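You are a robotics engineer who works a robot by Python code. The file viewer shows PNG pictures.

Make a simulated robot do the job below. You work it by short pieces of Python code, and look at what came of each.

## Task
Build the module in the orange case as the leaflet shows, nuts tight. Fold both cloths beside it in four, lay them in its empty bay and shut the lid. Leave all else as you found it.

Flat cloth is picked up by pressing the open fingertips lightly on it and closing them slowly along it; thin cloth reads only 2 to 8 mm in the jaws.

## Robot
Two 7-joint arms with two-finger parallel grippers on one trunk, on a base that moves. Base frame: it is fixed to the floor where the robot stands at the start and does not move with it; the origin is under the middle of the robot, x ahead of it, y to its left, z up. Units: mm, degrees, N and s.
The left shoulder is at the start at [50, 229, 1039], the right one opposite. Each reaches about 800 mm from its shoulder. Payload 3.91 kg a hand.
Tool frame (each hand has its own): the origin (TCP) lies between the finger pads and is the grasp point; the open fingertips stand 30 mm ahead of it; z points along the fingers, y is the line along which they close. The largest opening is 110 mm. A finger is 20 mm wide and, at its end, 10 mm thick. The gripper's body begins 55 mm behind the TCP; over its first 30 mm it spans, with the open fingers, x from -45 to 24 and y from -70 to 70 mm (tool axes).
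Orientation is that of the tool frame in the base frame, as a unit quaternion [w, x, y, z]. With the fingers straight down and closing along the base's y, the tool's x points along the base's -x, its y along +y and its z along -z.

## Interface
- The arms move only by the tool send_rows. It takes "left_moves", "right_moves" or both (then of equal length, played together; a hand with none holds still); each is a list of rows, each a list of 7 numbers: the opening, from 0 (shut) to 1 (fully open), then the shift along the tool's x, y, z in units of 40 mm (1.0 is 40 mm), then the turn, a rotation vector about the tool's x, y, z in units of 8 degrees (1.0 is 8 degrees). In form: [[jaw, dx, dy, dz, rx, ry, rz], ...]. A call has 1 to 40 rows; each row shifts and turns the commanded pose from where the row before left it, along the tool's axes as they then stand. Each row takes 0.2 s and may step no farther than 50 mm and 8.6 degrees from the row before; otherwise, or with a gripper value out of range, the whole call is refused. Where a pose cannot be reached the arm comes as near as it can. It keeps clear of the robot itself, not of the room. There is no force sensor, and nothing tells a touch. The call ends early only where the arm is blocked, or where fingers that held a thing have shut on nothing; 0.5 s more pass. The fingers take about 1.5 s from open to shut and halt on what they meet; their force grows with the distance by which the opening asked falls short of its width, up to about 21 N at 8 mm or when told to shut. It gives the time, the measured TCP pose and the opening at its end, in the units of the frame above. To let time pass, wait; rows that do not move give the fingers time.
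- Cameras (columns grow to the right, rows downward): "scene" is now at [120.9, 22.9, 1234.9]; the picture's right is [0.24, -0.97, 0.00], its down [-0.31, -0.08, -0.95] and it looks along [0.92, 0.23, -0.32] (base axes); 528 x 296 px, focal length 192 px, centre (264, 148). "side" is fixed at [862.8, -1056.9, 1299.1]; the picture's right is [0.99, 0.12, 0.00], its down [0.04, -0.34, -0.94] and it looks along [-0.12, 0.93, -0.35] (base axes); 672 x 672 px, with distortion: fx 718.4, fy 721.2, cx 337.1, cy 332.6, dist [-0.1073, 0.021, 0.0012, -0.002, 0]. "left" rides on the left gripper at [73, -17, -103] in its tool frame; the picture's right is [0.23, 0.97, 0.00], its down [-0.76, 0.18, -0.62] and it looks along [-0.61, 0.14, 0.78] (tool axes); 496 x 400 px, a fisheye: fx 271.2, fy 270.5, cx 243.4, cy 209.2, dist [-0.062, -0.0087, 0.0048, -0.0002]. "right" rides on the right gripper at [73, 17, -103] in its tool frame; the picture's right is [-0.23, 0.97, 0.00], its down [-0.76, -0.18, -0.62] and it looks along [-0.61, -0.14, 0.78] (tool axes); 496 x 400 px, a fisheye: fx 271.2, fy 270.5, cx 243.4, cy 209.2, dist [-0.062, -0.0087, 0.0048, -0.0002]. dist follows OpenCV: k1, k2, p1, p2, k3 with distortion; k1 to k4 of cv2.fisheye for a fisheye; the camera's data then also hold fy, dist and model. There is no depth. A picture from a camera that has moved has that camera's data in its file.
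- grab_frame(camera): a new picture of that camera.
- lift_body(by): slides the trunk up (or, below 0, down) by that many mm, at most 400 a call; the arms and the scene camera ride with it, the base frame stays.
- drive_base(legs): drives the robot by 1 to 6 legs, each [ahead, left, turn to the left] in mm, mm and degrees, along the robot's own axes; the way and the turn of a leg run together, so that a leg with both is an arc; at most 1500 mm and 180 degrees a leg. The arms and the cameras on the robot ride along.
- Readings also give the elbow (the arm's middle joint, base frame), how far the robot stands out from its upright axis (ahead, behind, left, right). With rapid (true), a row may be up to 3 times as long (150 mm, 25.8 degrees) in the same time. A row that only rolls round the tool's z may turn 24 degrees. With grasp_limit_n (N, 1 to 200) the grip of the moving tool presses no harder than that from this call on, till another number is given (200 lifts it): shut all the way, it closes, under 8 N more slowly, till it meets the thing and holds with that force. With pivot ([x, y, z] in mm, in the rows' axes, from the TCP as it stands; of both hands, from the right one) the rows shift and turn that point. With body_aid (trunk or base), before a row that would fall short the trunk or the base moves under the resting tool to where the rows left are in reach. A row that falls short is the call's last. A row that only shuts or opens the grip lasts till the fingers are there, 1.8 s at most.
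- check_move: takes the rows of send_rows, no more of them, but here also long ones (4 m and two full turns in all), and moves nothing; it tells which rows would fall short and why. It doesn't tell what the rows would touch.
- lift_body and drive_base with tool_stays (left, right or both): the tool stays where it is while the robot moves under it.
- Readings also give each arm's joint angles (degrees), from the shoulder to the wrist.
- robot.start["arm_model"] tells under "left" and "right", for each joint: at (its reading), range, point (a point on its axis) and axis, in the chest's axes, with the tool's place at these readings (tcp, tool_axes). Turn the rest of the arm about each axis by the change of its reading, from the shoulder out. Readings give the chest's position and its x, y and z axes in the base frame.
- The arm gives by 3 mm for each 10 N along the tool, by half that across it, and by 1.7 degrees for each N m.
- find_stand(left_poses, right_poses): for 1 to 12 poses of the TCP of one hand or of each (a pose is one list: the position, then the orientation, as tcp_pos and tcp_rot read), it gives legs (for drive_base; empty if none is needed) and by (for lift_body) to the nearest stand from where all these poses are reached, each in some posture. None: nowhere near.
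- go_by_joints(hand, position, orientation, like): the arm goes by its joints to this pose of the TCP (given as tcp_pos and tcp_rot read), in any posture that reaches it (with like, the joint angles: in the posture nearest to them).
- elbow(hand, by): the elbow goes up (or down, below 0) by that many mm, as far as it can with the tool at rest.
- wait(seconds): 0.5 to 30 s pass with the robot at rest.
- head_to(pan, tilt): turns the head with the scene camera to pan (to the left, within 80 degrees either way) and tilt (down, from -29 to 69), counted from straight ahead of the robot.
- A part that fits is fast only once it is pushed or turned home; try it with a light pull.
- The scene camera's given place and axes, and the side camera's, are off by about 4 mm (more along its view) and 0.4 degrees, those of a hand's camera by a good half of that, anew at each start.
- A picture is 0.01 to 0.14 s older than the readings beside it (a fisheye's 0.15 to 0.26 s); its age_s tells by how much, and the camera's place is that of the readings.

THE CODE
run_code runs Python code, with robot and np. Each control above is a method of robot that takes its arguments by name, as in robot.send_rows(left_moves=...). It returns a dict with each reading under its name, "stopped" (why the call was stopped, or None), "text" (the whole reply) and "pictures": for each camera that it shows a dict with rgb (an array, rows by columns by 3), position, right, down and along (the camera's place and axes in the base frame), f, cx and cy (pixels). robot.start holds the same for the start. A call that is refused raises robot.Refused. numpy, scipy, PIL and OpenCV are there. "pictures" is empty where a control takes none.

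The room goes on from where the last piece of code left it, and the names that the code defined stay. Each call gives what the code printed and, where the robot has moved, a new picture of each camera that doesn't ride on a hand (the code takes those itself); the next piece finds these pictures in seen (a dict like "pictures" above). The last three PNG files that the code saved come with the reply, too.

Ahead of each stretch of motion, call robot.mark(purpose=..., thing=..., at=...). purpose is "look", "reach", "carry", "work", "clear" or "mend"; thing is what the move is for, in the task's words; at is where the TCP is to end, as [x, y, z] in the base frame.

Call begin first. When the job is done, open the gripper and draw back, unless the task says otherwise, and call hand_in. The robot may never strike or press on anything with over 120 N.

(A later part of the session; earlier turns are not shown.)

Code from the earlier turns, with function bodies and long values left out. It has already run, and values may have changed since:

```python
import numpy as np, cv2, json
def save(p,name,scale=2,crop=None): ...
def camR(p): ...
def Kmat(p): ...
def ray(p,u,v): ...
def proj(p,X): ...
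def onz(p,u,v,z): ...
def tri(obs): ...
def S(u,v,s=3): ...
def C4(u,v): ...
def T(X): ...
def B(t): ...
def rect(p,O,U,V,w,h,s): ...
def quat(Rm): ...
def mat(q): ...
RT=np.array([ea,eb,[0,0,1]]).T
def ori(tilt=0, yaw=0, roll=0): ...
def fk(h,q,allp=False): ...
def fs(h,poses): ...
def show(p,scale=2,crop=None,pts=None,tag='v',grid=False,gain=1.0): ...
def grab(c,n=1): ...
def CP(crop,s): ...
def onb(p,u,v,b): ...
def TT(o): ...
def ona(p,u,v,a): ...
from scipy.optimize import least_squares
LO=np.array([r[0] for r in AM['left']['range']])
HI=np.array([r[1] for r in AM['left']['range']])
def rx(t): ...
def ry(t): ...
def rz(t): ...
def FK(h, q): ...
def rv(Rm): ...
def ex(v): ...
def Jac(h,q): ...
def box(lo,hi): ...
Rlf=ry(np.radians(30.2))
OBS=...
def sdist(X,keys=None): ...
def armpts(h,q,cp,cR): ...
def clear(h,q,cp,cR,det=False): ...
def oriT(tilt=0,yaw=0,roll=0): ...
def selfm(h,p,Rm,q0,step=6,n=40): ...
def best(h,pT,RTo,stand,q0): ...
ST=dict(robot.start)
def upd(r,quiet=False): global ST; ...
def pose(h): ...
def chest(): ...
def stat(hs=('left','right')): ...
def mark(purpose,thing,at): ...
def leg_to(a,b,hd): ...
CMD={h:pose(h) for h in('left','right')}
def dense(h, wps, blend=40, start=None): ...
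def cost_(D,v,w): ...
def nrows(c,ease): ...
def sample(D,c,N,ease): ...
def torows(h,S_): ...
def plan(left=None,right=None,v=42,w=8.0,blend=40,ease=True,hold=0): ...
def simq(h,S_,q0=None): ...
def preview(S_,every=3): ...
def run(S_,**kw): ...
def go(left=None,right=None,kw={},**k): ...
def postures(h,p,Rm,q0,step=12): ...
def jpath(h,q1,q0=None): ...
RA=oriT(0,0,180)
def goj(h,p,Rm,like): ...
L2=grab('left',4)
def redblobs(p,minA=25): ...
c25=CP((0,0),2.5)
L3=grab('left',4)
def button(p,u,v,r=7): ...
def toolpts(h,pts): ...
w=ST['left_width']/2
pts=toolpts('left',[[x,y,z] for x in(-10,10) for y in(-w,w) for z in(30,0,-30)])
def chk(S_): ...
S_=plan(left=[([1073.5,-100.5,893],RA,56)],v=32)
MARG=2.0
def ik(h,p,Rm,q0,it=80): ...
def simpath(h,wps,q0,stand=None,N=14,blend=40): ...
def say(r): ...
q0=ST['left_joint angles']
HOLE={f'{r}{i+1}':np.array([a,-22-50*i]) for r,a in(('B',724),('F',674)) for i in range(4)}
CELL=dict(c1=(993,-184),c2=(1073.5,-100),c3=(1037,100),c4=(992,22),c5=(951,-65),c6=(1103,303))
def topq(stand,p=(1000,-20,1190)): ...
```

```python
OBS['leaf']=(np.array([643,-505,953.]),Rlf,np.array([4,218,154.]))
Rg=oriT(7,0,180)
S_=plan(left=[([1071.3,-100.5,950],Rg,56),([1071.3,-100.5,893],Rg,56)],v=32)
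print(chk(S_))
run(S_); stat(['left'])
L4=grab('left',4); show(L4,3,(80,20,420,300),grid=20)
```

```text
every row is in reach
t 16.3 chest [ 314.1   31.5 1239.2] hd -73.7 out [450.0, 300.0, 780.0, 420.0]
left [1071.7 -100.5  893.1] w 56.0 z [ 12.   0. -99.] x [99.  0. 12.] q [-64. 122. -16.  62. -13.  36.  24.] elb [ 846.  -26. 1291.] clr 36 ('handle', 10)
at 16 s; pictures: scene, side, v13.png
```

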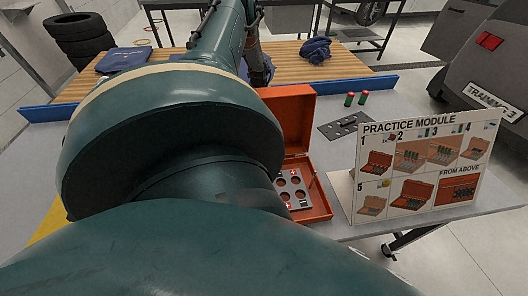

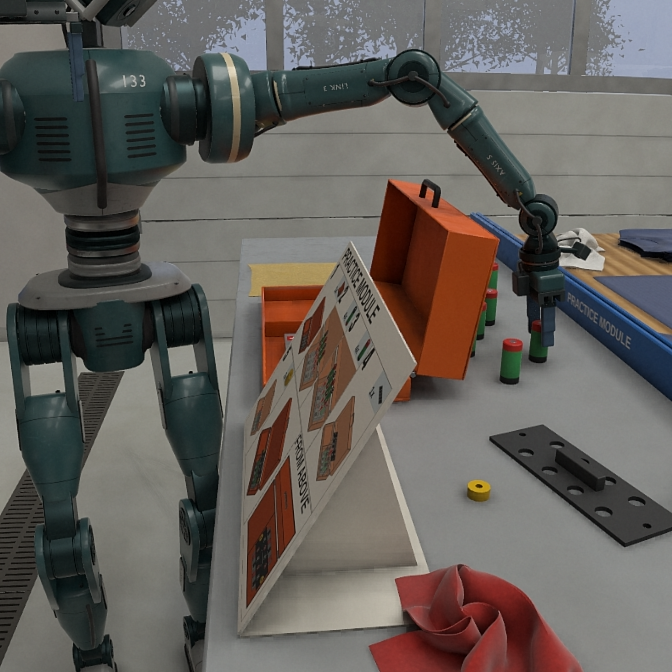

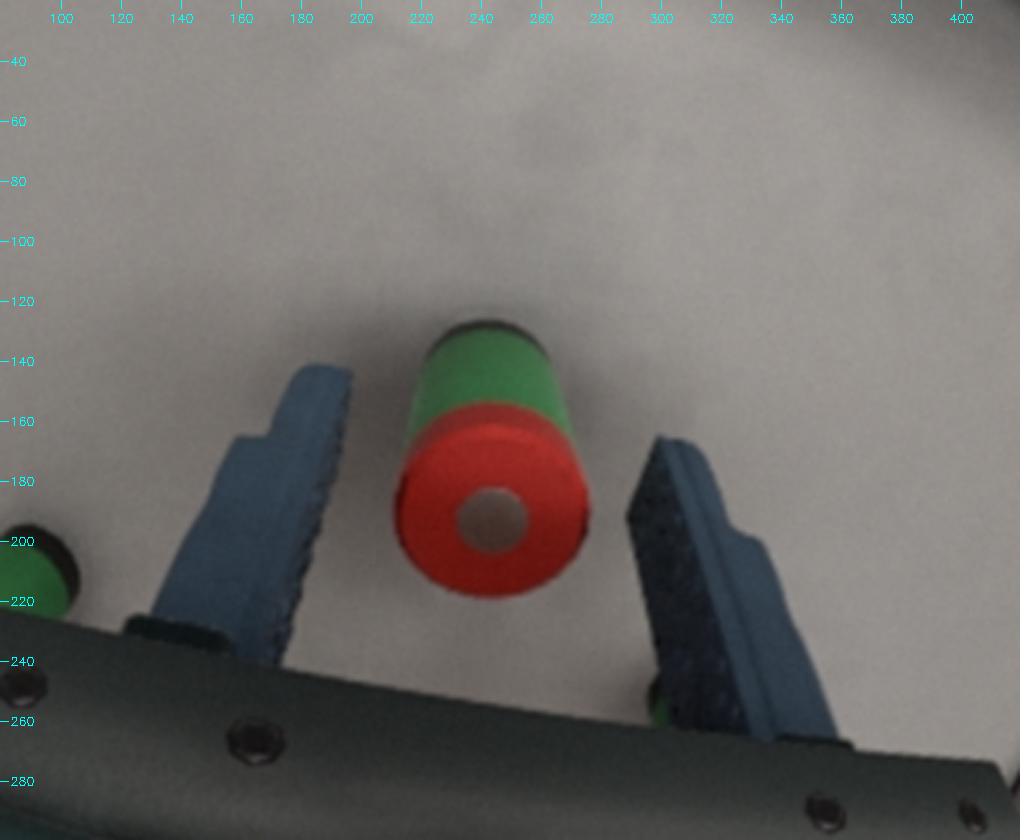

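```python
def grip(h,mm,n=1,**kw):
    r=run({h:[(CMD[h][0],CMD[h][1],mm)]*n},**kw); print(h,'width',ST[h+'_width']); return r
print(TT([(L2,282.6,85.9),(L3,244.9,110.5),(L4,243.6,192.8)]))
grip('left',0)
L5=grab('left',6); stat(['left'])
def circ(c,r,ax=(0,0,1),n=36):
    ax=np.array(ax,float); ax/=np.linalg.norm(ax); u=np.cross(ax,[0.3,1,0.1]); u/=np.linalg.norm(u); v=np.cross(ax,u)
    t=np.linspace(0,2*np.pi,n,endpoint=False); return np.array(c)+r*(np.outer(np.cos(t),u)+np.outer(np.sin(t),v))
def Bs(X): return np.atleast_2d(X)@RT.T
pts=np.vstack([circ([1073.4,-100.3,886],16),circ([1073.4,-100.3,821],16)])
show(L5,7,(180,110,310,240),grid=10,pts=proj(L5,Bs(pts)))
```

```text
(array([1074.7,  -99.5,  893.2]), [1.6, 1.3, 0.4])
left width 31.7
t 17.0 chest [ 314.1   31.5 1239.2] hd -73.7 out [450.0, 300.0, 780.0, 420.0]
left [1071.7 -100.5  893.2] w 31.7 z [ 12.  -0. -99.] x [99.  0. 12.] q [-64. 122. -16.  62. -13.  36.  24.] elb [ 846.  -25. 1291.] clr 36 ('handle', 10)
at 17 s; pictures: scene, side, v14.png
```

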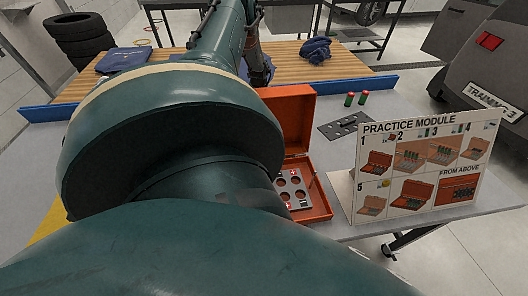

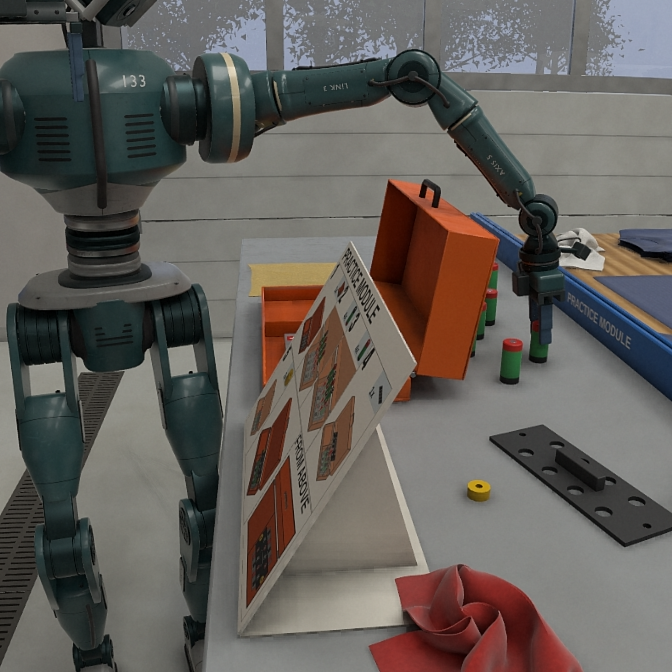

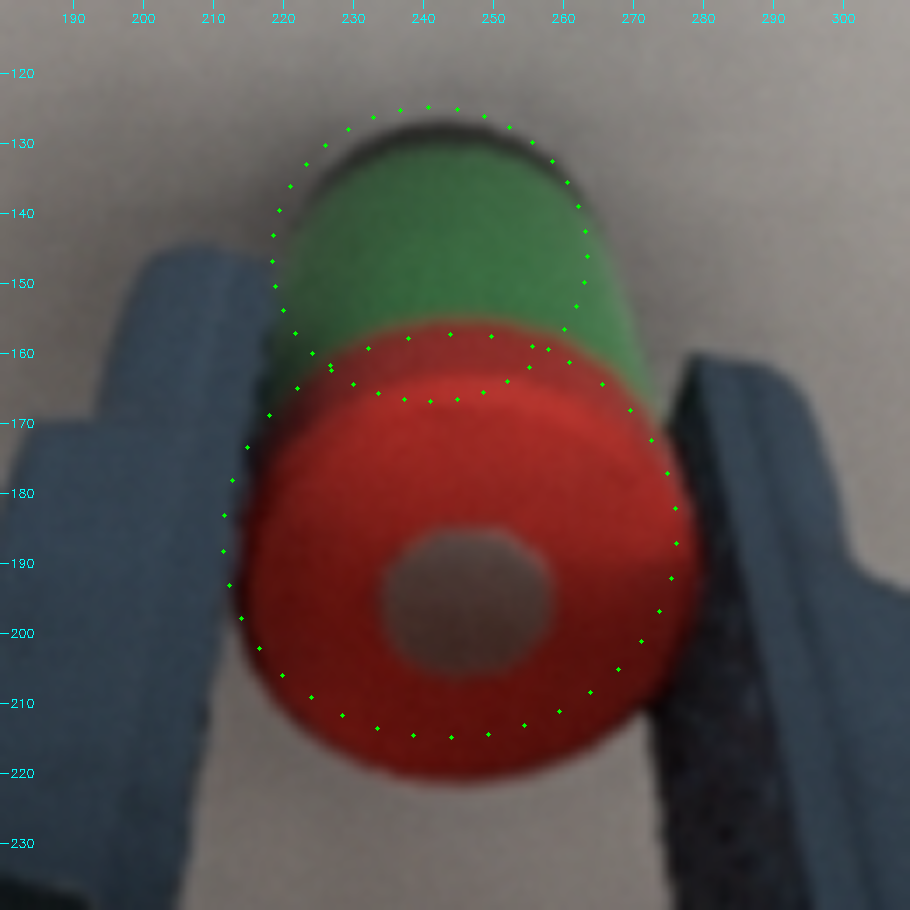

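```python
from scipy.ndimage import map_coordinates, gaussian_filter
def projT(p,X): return np.atleast_2d(proj(p,Bs(X)))
def edge_search(img,uv,nr,rng=4):
    s=np.arange(-rng,rng+.01,.25); out=[]; wt=[]
    for (u,v),n in zip(uv,nr):
        pr=np.array([map_coordinates(img[...,c],[v+s*n[1],u+s*n[0]],order=1) for c in range(img.shape[2])])
        g=np.linalg.norm(np.gradient(pr,.25,axis=1),axis=0); g2=g*np.exp(-(s/rng)**2*.7); i=int(g2.argmax())
        w=np.clip(g-.6*g[i],0,None)*(abs(s-s[i])<1.6)
        out.append((w*s).sum()/max(w.sum(),1e-9)); wt.append(g[i])
    return np.array(out),np.array(wt)
def efit(p,model,x0,prior=None,rngs=(5,3,2,2),gmin=3,mask=None):
    # model(x)->(pts,tangents) in table frame
    img=gaussian_filter(p['rgb'].astype(float),(.6,.6,0)); x=np.array(x0,float)
    for rng in rngs:
        X,Tn=model(x); uv=projT(p,X); t=projT(p,X+Tn*.3)-uv; t/=np.linalg.norm(t,axis=1)[:,None]; nr=np.c_[-t[:,1],t[:,0]]
        d,w=edge_search(img,uv,nr,rng); ok=(w>gmin)&(uv[:,0]>3)&(uv[:,0]<img.shape[1]-4)&(uv[:,1]>3)&(uv[:,1]<img.shape[0]-4)
        if mask is not None: ok&=mask(uv)
        tg=uv+nr*d[:,None]
        def f(x):
            r=((projT(p,model(x)[0])-tg)*nr).sum(1)[ok]
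            return np.r_[r,prior(x)] if prior else r
        s=least_squares(f,x,loss='soft_l1',f_scale=.4); x=s.x
    r=f(x)[:ok.sum()]
    return x,round(float(np.median(abs(r))),2),tg[ok]
def arc(c,r,ax,toward,a0,a1,n):
    ax=np.array(ax,float); ax/=np.linalg.norm(ax); u=np.array(toward,float)-c; u-=ax*(u@ax); u/=np.linalg.norm(u); v=np.cross(ax,u)
    t=np.radians(np.linspace(a0,a1,n)); return c+r*(np.outer(np.cos(t),u)+np.outer(np.sin(t),v)),(-np.outer(np.sin(t),u)+np.outer(np.cos(t),v))
def sides(c,r,ax,cam,s0,s1,n):
    ax=np.array(ax,float); ax/=np.linalg.norm(ax); u=cam-c; u-=ax*(u@ax); d=np.linalg.norm(u); u/=d; v=np.cross(ax,u); al=np.arccos(r/d)
    X=[c+r*(np.cos(al)*u+sg*np.sin(al)*v)+ax*s for sg in(1,-1) for s in np.linspace(s0,s1,n)]
    return np.array(X),np.tile(ax,(2*n,1))
def cat(*ps): return np.vstack([p[0] for p in ps]),np.vstack([p[1] for p in ps])
cam=T(L4['position']); up=np.array([0,0,1.])
def m(x):
    c=np.array([x[0],x[1],x[2]]); t=np.array([x[0],x[1],x[3]])
    return cat(arc(c,16,up,cam,-65,65,14),sides(c,16,up,cam,10,50,6),arc(t,16,up,cam,95,265,18))
x,e,tg=efit(L4,m,[1073,-100,826,891]); print(x,e)
show(L4,7,(180,110,310,240),grid=10,pts=projT(L4,m(x)[0]))
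def m2(x):
    c=np.array([x[0],x[1],x[2]]); t=np.array([x[0],x[1],x[3]])
    return cat(arc(c,16,up,cam,-55,55,14),arc(t,16,up,cam,115,245,18))
print(efit(L5,m2,x)[:2])
```

```text
[1072.  -100.6  818.7  887.6] 0.26
(array([1072.6, -101.4,  822.9,  890.6]), 0.16)
at 17 s; pictures: v15.png
```

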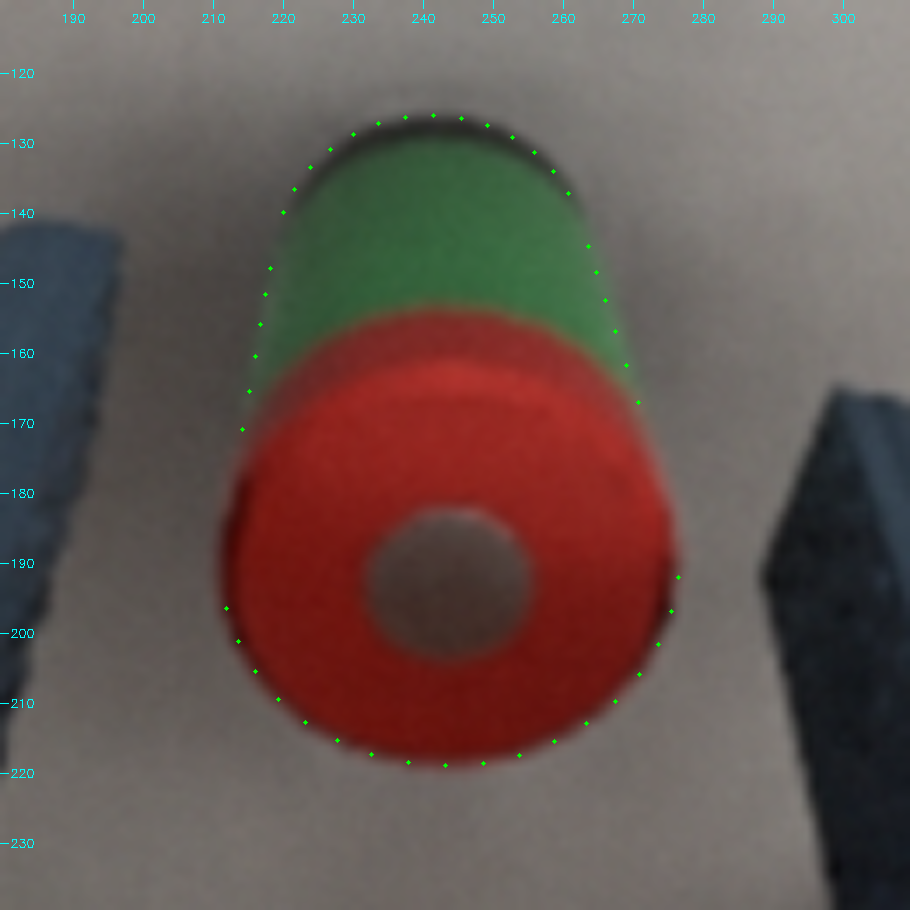

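```python
p,Rm=pose('left'); HELD=dict(b=Rm.T@(np.array([1072,-101.4,819.5])-p),ax=Rm.T@up); print(HELD)
def tcp_for(bottom,Rm): return np.array(bottom,float)-Rm@HELD['b']
q0=ST['left_joint angles']
for yaw in [0,30,60]:
    Ri=oriT(7,yaw,180); hv=tcp_for([724,-172,885],Ri)
    wp=[([1071,-100,1000],Rg),([1020,-130,1190],Rg),([780,-165,1190],oriT(7,yaw*.7,180)),([hv[0],hv[1],1130],Ri),(hv,Ri)]
    print(yaw,say(simpath('left',wp,q0)), chk(plan(left=wp,blend=60))[:150])
    print(say(simpath('left',wp+[(hv-[0,0,62],Ri)],q0)))
```

```text
{'b': array([-8.8,  0.7, 73.2]), 'ax': array([ 0.1,  0. , -1. ])}
0 [-39. 145.  -4. 133. -98.  29. 143.] e0.0 (46, 'leaf', 32) every row is in reach
[ -55.  141.    2.  127. -115.   30.  157.] e0.0 (39, 'lid', 54)
30 [-40. 145.  -2. 130. -88.  31. 164.] e0.0 (24, 'leaf', 34) every row is in reach
[-55. 145.   1. 123. -95.  27. 170.] e8.4 (24, 'leaf', 34)
60 [-40. 145.  -4. 125. -66.  31. 170.] e14.9 (42, 'leaf', 31) left hand would fall short: row 20 (row 20: joint 2, 7 at its end (1 is at the shoulder); short by 31.0 mm and 0.0 degrees; another posture of the arm
[-54. 145.  -2. 118. -67.  24. 170.] e23.6 (30, 'lid', 56)
at 17 s; pictures: scene, side
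```

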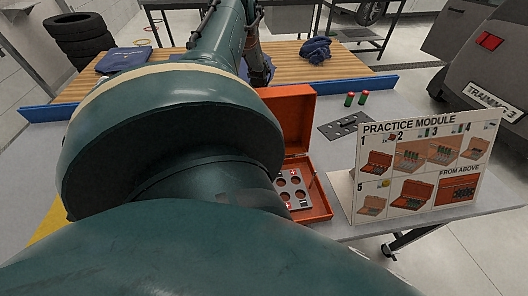

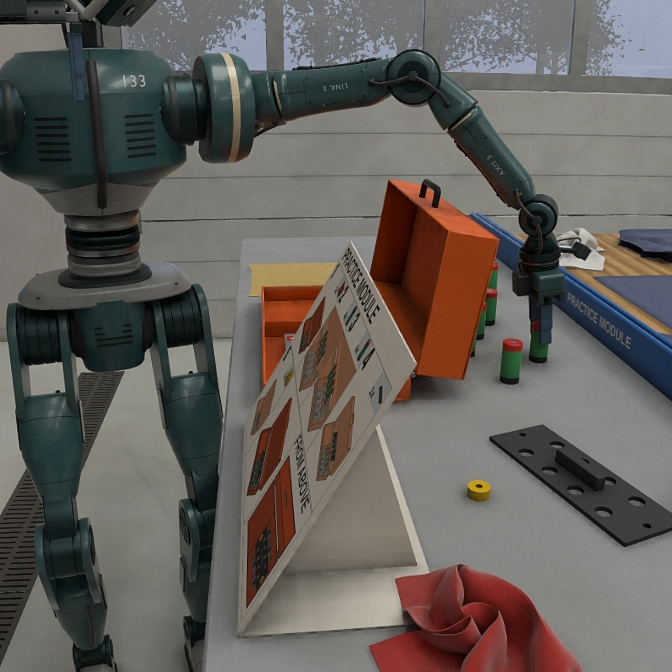

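```python
Ri=Rg; hv=tcp_for([724,-172,885],Ri)
mark('carry','cell into its socket',hv-[0,0,61])
go(left=[([1071,-100,1000],Rg),([1020,-130,1190],Rg),([780,-165,1190],Ri),([hv[0],hv[1],1130],Ri),(hv,Ri)],blend=60); stat(['left'])
L6=grab('left',6); show(L6,2.5,grid=20)
```

```text
t 21.4 chest [ 314.1   31.5 1238.4] hd -73.7 out [450.0, 300.0, 540.0, 420.0]
left [ 724.  -171.8  958.1] w 31.5 z [ 12.   0. -99.] x [99. -1. 12.] q [ -39.  131.    2.  133. -100.   43.  139.] elb [ 812.  -27. 1386.] clr 47 ('leaf', 32)
at 21 s; pictures: scene, side, v16.png
```

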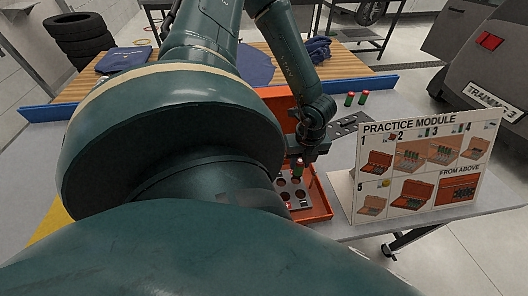

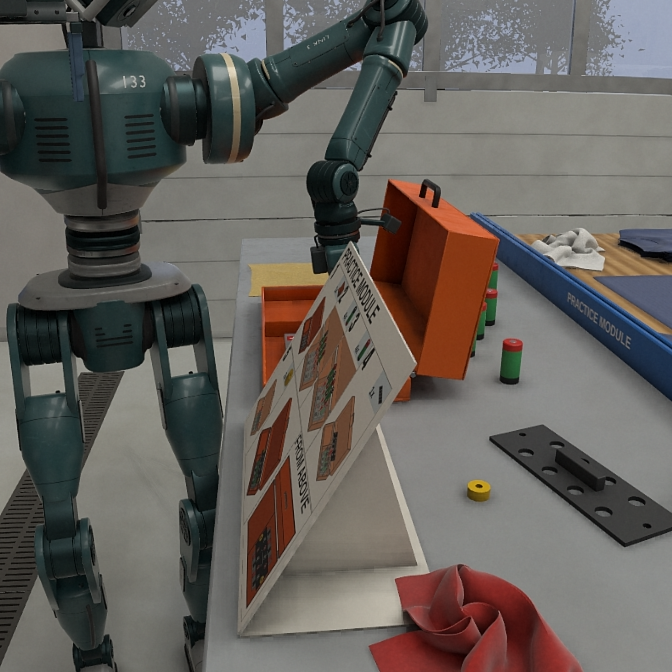

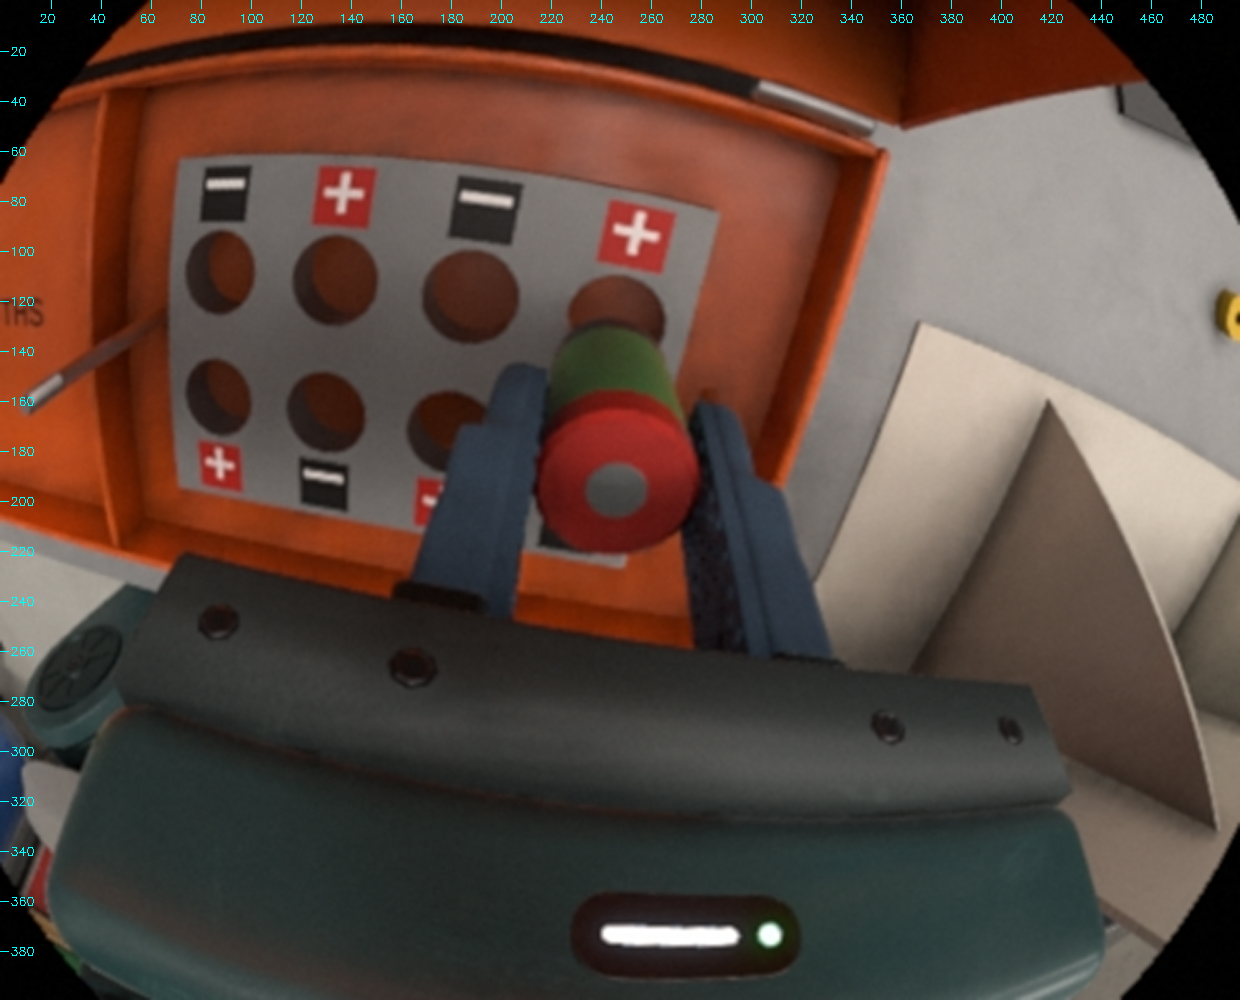

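```python
def hpos(x,n):
    i=int(n[1])-1; Rm=ex(np.radians(x[3:6])); return x[:3]+Rm@np.array([25 if n[0]=='B' else -25,75-50*i,0.]),Rm[:,2]
def holder_model(arcs,cam):
    def m(x):
        ps=[]
        for n,(a0,a1) in arcs.items():
            c,ax=hpos(x,n); ps.append(arc(c,x[6],ax,cam,a0,a1,max(4,int((a1-a0)/15))))
        return cat(*ps)
    return m
cam=T(L6['position'])
obs={'B1':(220,272),'B2':(335,279),'B3':(470,296),'F1':(218,397),'F2':(326,412)}
x0=least_squares(lambda x:np.concatenate([projT(L6,hpos(np.r_[x,0,0,0],n)[0])[0]-c25(*uv) for n,uv in obs.items()]),[700,-97,850]).x; print(x0)
arcs={n:(0,345) for n in obs}; arcs['B4']=(-80,80)
m=holder_model(arcs,cam)
XH,e,tg=efit(L6,m,np.r_[x0,0,0,0,17]); print(np.round(XH,2).tolist(),e)
XH2,e,tg=efit(L6,m,XH,prior=lambda x:x[3:5]*100); print(np.round(XH2,2).tolist(),e)
print({n:hpos(XH,n)[0] for n in HOLE})
p,Rm=pose('left'); cb=p+Rm@HELD['b']; cax=Rm@HELD['ax']; print(cb,cax*100)
def cell_model(cam,L=69):
    def m(x):
        ax=np.array([x[3]/100,x[4]/100,1]); ax/=np.linalg.norm(ax); c=x[:3]
        return cat(arc(c,16,ax,cam,-55,55,12),arc(c+ax*L,16,ax,cam,115,245,16))
    return m
show(L6,5,(60,70,300,230),grid=10,pts=np.vstack([projT(L6,m(XH)[0]),projT(L6,cell_model(cam)(np.r_[cb,0,0])[0])]))
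```

```text
[ 703.8 -101.6  846.7]
[704.67, -101.52, 849.33, -1.99, 1.63, 1.2, 16.52] 0.24
[704.14, -101.27, 846.99, -0.0, 0.0, 0.88, 16.59] 0.37
{'B1': array([728.1, -26.1, 846. ]), 'B2': array([729.1, -76. , 847.8]), 'B3': array([ 730.2, -126. ,  849.5]), 'B4': array([ 731.3, -175.9,  851.2]), 'F1': array([678.1, -27.1, 847.5]), 'F2': array([679.2, -77.1, 849.2]), 'F3': array([ 680.2, -127. ,  850.9]), 'F4': array([ 681.3, -177. ,  852.6])}
[ 724.2 -172.3  884.4] [  0.1  -0.5 100. ]
at 21 s; pictures: v17.png
```

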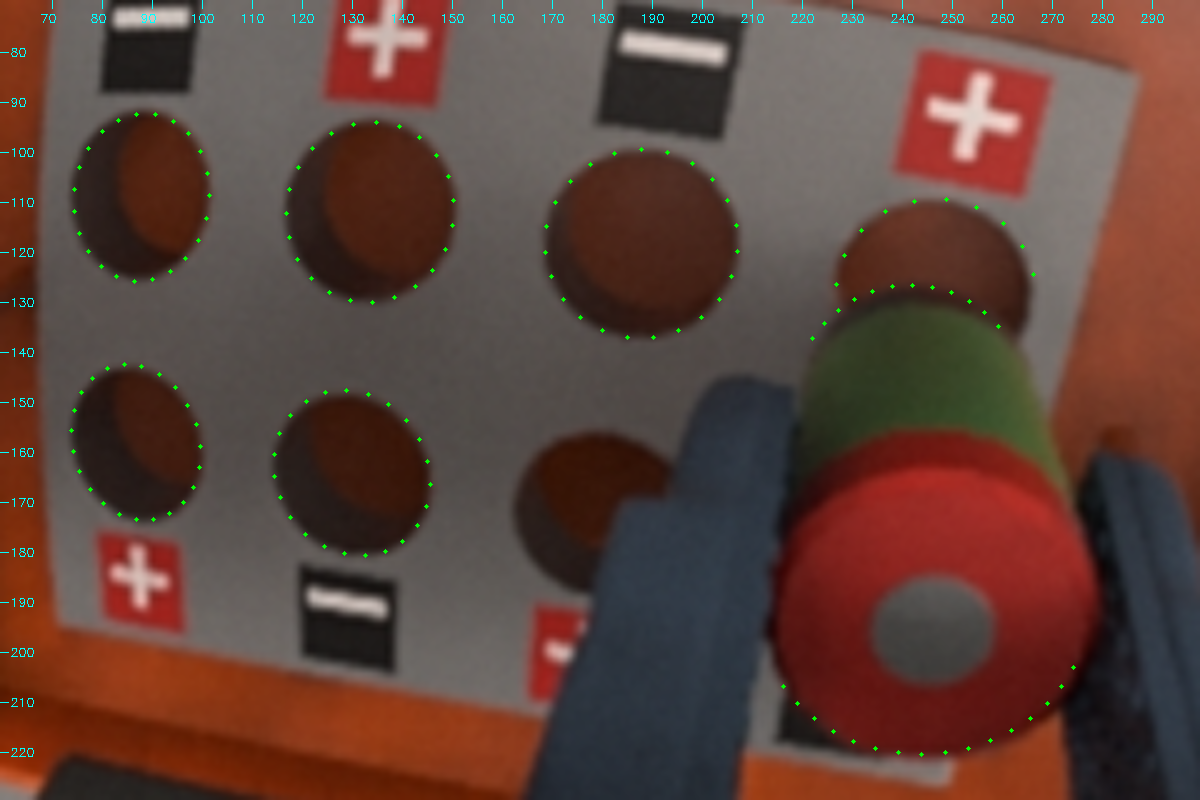

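```python
def hpos(x,n):
    i=int(n[1])-1; Rm=ex(np.radians(x[3:6])); rs=x[7]/2 if len(x)>7 else 25
    return x[:3]+Rm@np.array([rs if n[0]=='B' else -rs,75-50*i,0.]),Rm[:,2]
X3,e,tg=efit(L6,m,np.r_[XH,50]); print(np.round(X3,2).tolist(),e)
X4,e,tg=efit(L6,m,np.r_[XH,50],prior=lambda x:x[3:5]*100); print(np.round(X4,2).tolist(),e)
xc,e,tg=efit(L6,cell_model(cam),np.r_[cb,0,0],prior=lambda x:np.r_[(x[2]-cb[2])*.5,x[3:5]*.1]); print(xc,e)
hv=tcp_for([730.5,-176,861],Ri)
go(left=[(hv,Ri)],v=15); stat(['left'])
L7=grab('left',6); cam=T(L7['position']); p,Rm=pose('left'); cb=p+Rm@HELD['b']
arcs={n:(0,345) for n in ['B1','B2','B3','F1','F2']}; arcs['B4']=(-50,50)
m=holder_model(arcs,cam); X5,e,tg=efit(L7,m,XH); print(np.round(X5,2).tolist(),e,hpos(X5,'B4')[0],cb)
show(L7,5,(40,70,300,230),grid=10,pts=np.vstack([projT(L7,m(X5)[0]),projT(L7,cell_model(cam)(np.r_[cb,0,0])[0])]))
```

```text
[703.4, -100.93, 846.66, -0.78, -0.46, 0.64, 16.68, 51.9] 0.08
[703.2, -100.8, 845.66, -0.0, -0.0, 0.54, 16.66, 51.8] 0.13
[ 724.2 -172.9  884.3   -1.1   -0. ] 0.35
t 22.3 chest [ 314.2   31.4 1238.4] hd -73.7 out [450.0, 300.0, 540.0, 420.0]
left [ 731.1 -175.5  934.9] w 31.5 z [ 12.   0. -99.] x [99. -1. 12.] q [ -45.  130.    4.  130. -104.   41.  141.] elb [ 818.  -39. 1368.] clr 38 ('lid', 56)
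[705.14, -102.1, 848.56, -1.89, 1.29, 1.25, 16.46] 0.24 [ 731.8 -176.5  850.4] [ 731.1 -176.1  861.2]
at 22 s; pictures: scene, side, v18.png
```

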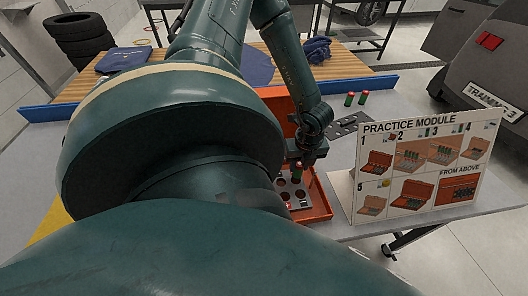

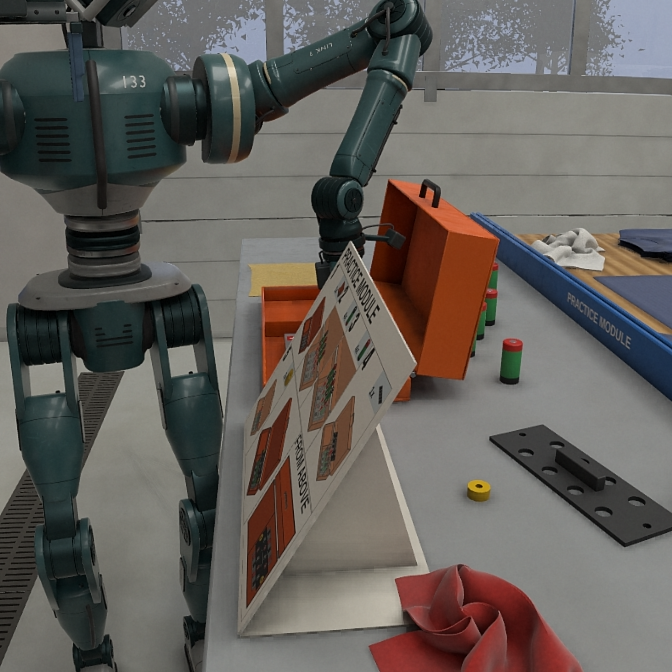

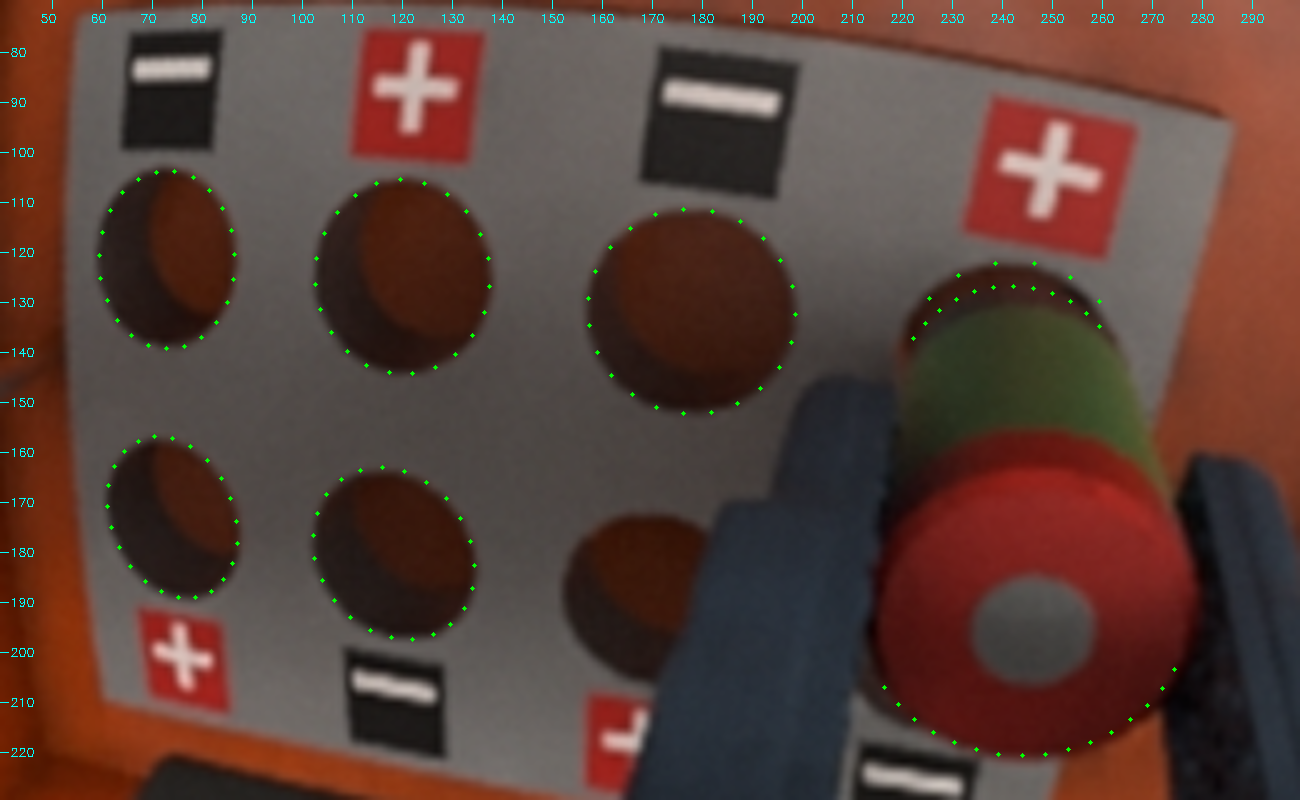

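```python
def hpos(x,n):
    i=int(n[1])-1; Rm=ex(np.radians(x[3:6]))
    return x[:3]+Rm@np.array([26 if n[0]=='B' else -26,75-50*i,0.]),Rm[:,2]
XH,e,tg=efit(L7,m,X3[:7]); print(np.round(XH,2).tolist(),e,hpos(XH,'B4')[0],cb)
def floor_m(x): return cat(*[arc(hpos(XH,n)[0]-hpos(XH,n)[1]*x[0],XH[6],hpos(XH,n)[1],cam,135,225,7) for n in ['B1','B2','F1','F2']])
print(efit(L7,floor_m,[22.],gmin=1)[:2])
xc,e,tg=efit(L7,cell_model(cam),np.r_[cb,0,0],prior=lambda x:np.r_[(x[2]-cb[2])*.5,x[3:5]*.1],rngs=(2,1.5,1.5)); print(xc,e)
```

```text
[703.4, -101.13, 845.13, -0.51, -0.54, 0.57, 16.69] 0.08 [ 730.1 -175.9  846. ] [ 731.1 -176.1  861.2]
(array([19.2]), 0.1)
[ 732.3 -177.4  861.2   -2.8    1.1] 0.33
at 22 s; pictures: none, as the robot has not moved
```

```python
HELD['b']=HELD['b']+np.array([0,0.5,0])
def align(Rm,ax_tool,n):
    a=Rm@ax_tool; return ex(np.cross(a,n))@Rm
c,n=hpos(XH,'B4'); err=pose('left')[0]-CMD['left'][0]; print('err',err)
Ri=align(CMD['left'][1],HELD['ax'],n)
go(left=[(tcp_for(c+n*5,Ri)-err*[1,1,0],Ri),(tcp_for(c-n*6,Ri)-err*[1,1,0],Ri)],v=6,blend=0); stat(['left'])
print('cmd',CMD['left'][0])
L8=grab('left',4); p,Rm=pose('left'); cb=p+Rm@HELD['b']; cam=T(L8['position'])
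arcs.pop('B4',None); X6,e,tg=efit(L8,holder_model(arcs,cam),XH); print(np.round(X6,2).tolist(),e,hpos(X6,'B4')[0],cb)
show(L8,5,(140,90,320,240),grid=10,pts=projT(L8,cell_model(cam)(np.r_[cb,0,0])[0]))
```

```text
err [ 0.7 -0.3  0.2]
t 23.7 chest [ 314.    31.4 1238.9] hd -73.7 out [450.0, 300.0, 540.0, 420.0]
left [ 727.7 -174.5  914.3] w 31.5 z [ 13.  -1. -99.] x [99.  0. 13.] q [ -51.  130.    6.  128. -111.   41.  147.] elb [ 821.  -52. 1351.] clr 38 ('lid', 56)
cmd [ 728.5 -173.6  913.7]
[702.73, -100.91, 848.22, -0.56, -0.57, 0.49, 16.73] 0.07 [ 729.4 -175.7  849.2] [ 728.6 -176.4  840.6]
at 24 s; pictures: scene, side, v19.png
```

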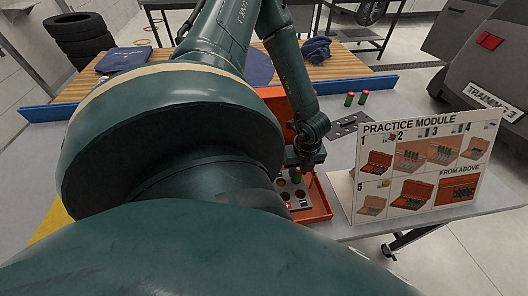

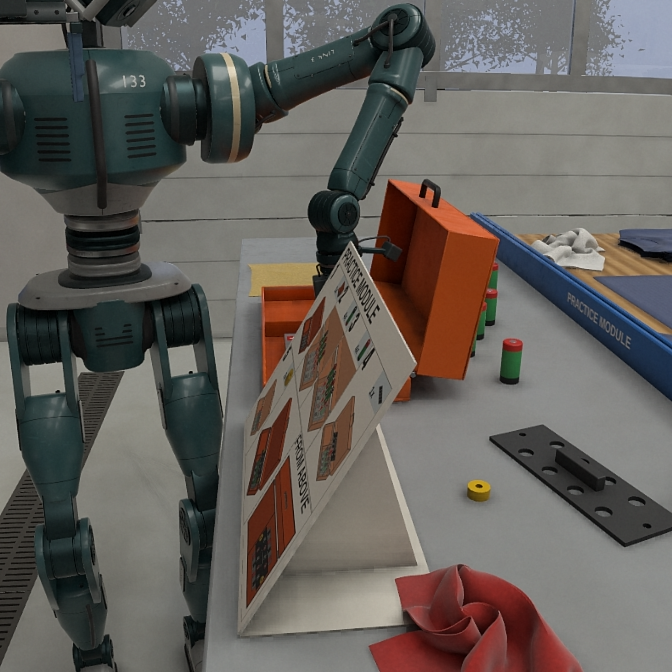

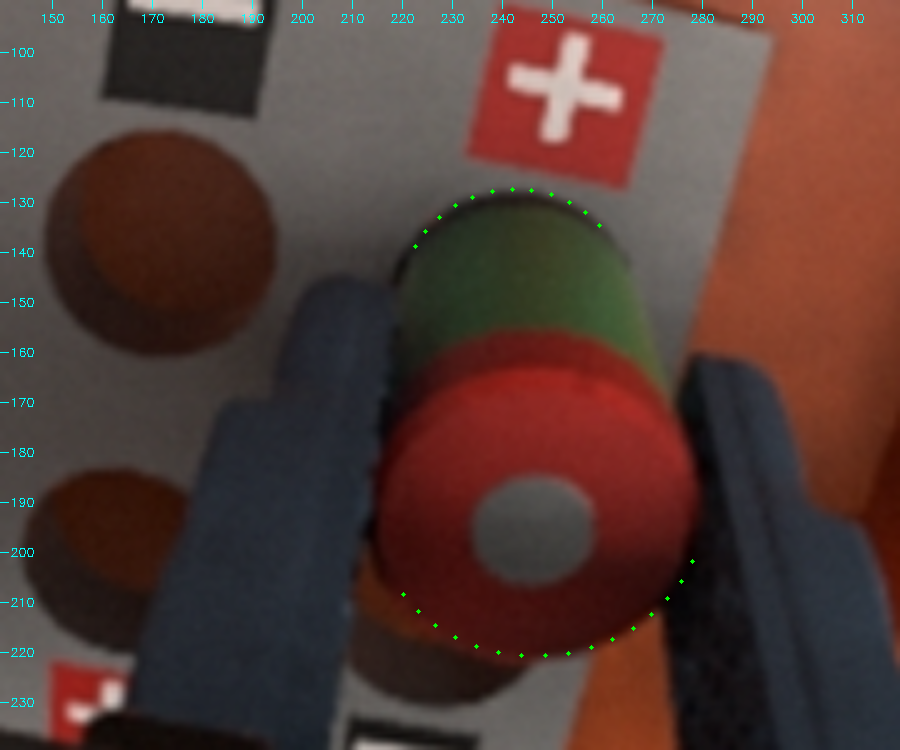

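```python
mark('work','cell into its socket',CMD['left'][0]-n*15)
go(left=[(CMD['left'][0]-n*15+[0.6,0.5,0],Ri)],v=6,hold=2); stat(['left']); print('cmd',CMD['left'][0])
L9=grab('left',4); p,Rm=pose('left'); cb=p+Rm@HELD['b']; cam=T(L9['position'])
X7,e,tg=efit(L9,holder_model(arcs,cam),X6); print(np.round(X7,2).tolist(),e,hpos(X7,'B4')[0],cb)
print(button(L8,246,195.5,15),button(L9,246,195.5,15))
show(L9,5,(140,90,320,240),grid=10,pts=projT(L9,cell_model(cam)(np.r_[cb,0,0])[0]))
```

```text
t 25.0 chest [ 314.    31.5 1239. ] hd -73.7 out [450.0, 300.0, 540.0, 420.0]
left [ 728.2 -173.7  899.4] w 31.5 z [ 13.  -1. -99.] x [99.  1. 13.] q [ -55.  130.    7.  127. -114.   40.  149.] elb [ 823.  -58. 1339.] clr 35 ('lid', 56)
cmd [ 729.2 -173.2  898.7]
[702.38, -100.93, 848.31, -0.61, -0.53, 0.53, 16.74] 0.1 [ 729.1 -175.7  849.3] [ 729.  -175.6  825.7]
(np.float64(247.12037958929685), np.float64(193.334835096453)) (np.float64(246.89289169654543), np.float64(193.52626486824883))
at 25 s; pictures: scene, side, v20.png
```

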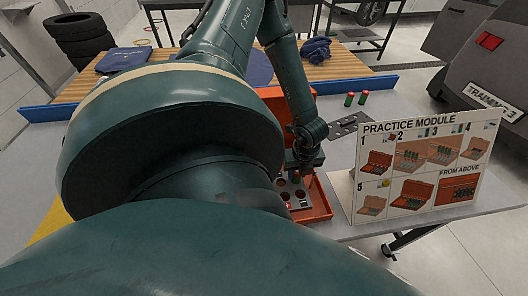

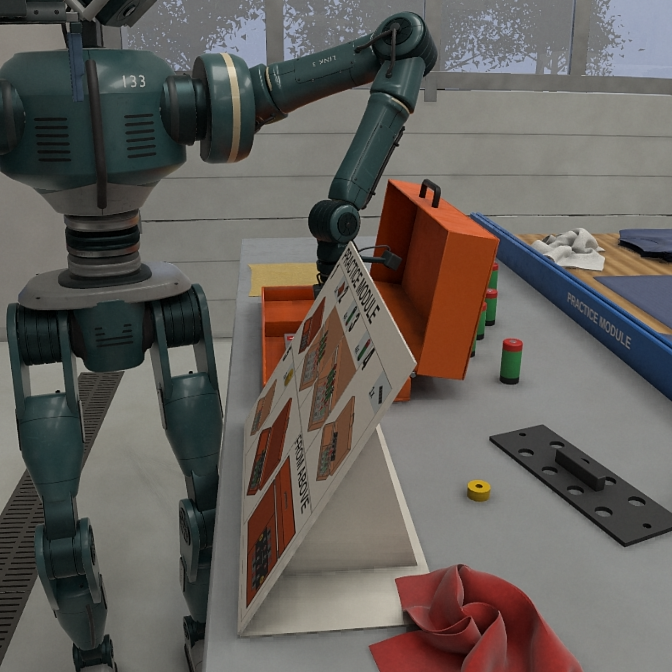

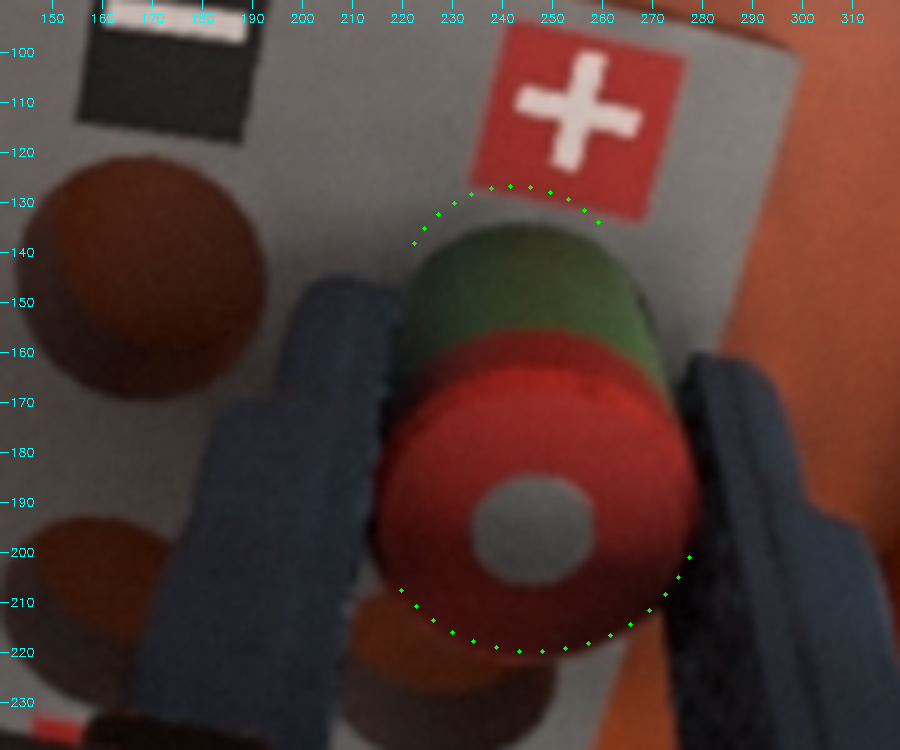

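```python
go(left=[(CMD['left'][0]-n*5,Ri)],v=3,hold=2); stat(['left']); print('cmd',CMD['left'][0])
L10=grab('left',4); p,Rm=pose('left'); cb=p+Rm@HELD['b']; cam=T(L10['position'])
X8,e,tg=efit(L10,holder_model(arcs,cam),X7); print(np.round(X8,2).tolist(),e,hpos(X8,'B4')[0],cb)
print(button(L10,246,195.5,15))
```

```text
left off by [-1.3 -1.1  5.3] 0.3 deg
t 26.1 chest [ 313.1   31.8 1239.3] hd -73.7 out [450.0, 300.0, 540.0, 420.0]
left [ 728.  -174.3  899. ] w 31.3 z [ 14.  -1. -99.] x [99.  0. 14.] q [ -55.  130.    8.  127. -114.   41.  149.] elb [ 823.  -59. 1338.] clr 36 ('lid', 56)
cmd [ 729.2 -173.3  893.7]
[702.48, -100.9, 848.36, -0.59, -0.55, 0.5, 16.73] 0.09 [ 729.1 -175.7  849.4] [ 729.2 -176.1  825.3]
(np.float64(246.88123660850934), np.float64(193.58996020814203))
at 26 s; pictures: scene, side
```

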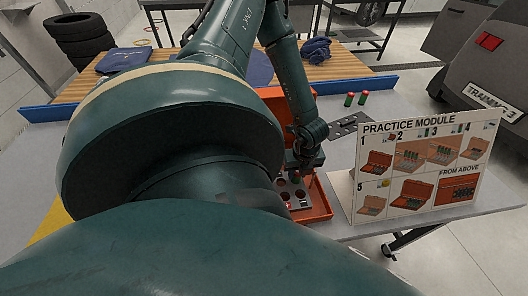

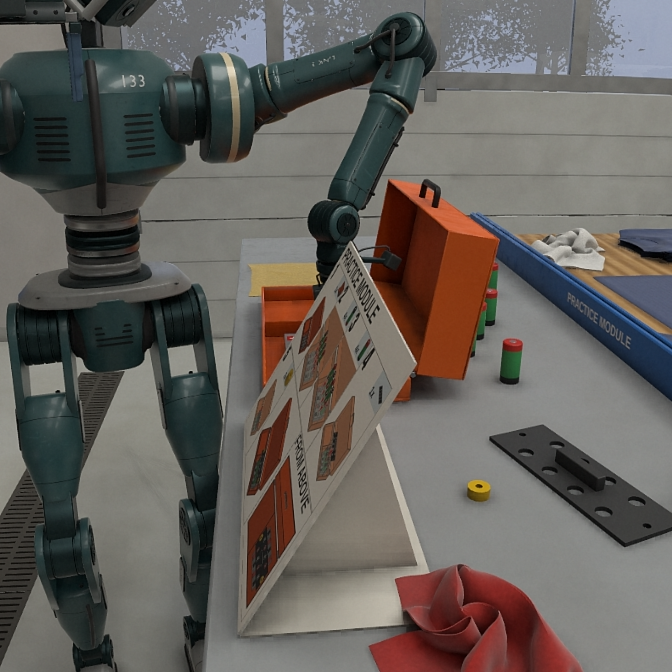

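```python
seat=CMD['left'][0]+n*5
go(left=[(seat+n*3,Ri)],v=5,hold=2); stat(['left']); print('cmd',CMD['left'][0])
```

```text
t 27.2 chest [ 313.9   31.2 1239. ] hd -73.7 out [450.0, 300.0, 540.0, 420.0]
left [ 728.5 -173.5  901.9] w 31.3 z [ 13.  -1. -99.] x [99.  1. 13.] q [ -54.  130.    7.  127. -114.   41.  149.] elb [ 824.  -55. 1340.] clr 35 ('lid', 56)
cmd [ 729.2 -173.2  901.7]
at 27 s; pictures: scene, side
```

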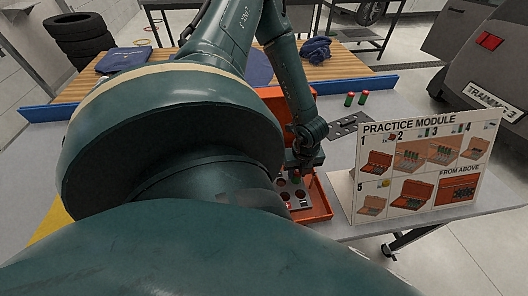

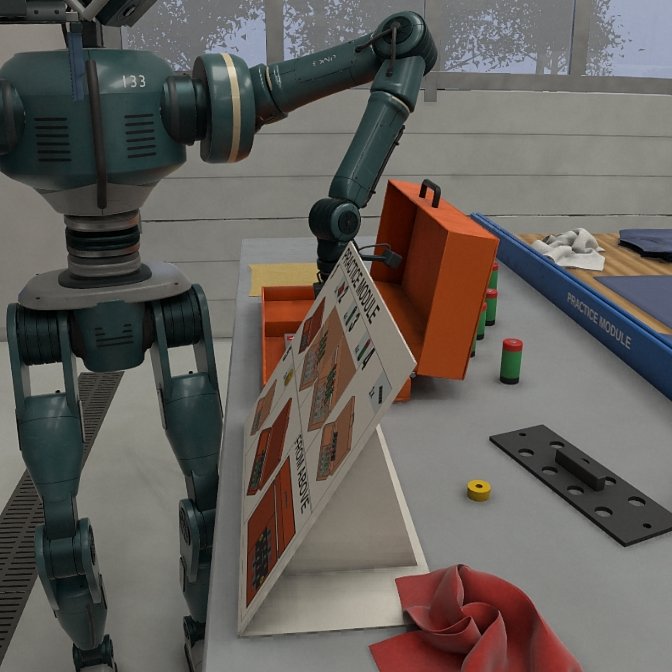

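```python
go(left=[(seat-n*0.5,Ri)],v=5)
mark('clear','cell',[735,-170,1100])
grip('left',43)
go(left=[(seat+[0,0,45],Ri),([735,-165,1100],oriT(3,0,180),56)],v=40,hold=1); stat(['left'])
L11=grab('left',2); show(L11,2)
HOLE={k:hpos(X8,k)[0] for k in HOLE}; print(HOLE)
```

```text
left width 43.4
t 30.5 chest [ 313.9   31.3 1239.2] hd -73.7 out [450.0, 300.0, 540.0, 420.0]
left [ 735.  -165.  1100.4] w 55.4 z [   5.   -0. -100.] x [100.  -0.   5.] q [ -0. 130.  -7. 133. -65.  60. 108.] elb [ 783.   92. 1437.] clr 90 ('leaf', 32)
{'B1': array([727.8, -25.7, 847.8]), 'B2': array([728.3, -75.7, 848.3]), 'B3': array([ 728.7, -125.7,  848.9]), 'B4': array([ 729.1, -175.7,  849.4]), 'F1': array([675.8, -26.1, 847.3]), 'F2': array([676.3, -76.1, 847.9]), 'F3': array([ 676.7, -126.1,  848.4]), 'F4': array([ 677.1, -176.1,  848.9])}
at 30 s; pictures: scene, side, v21.png
```

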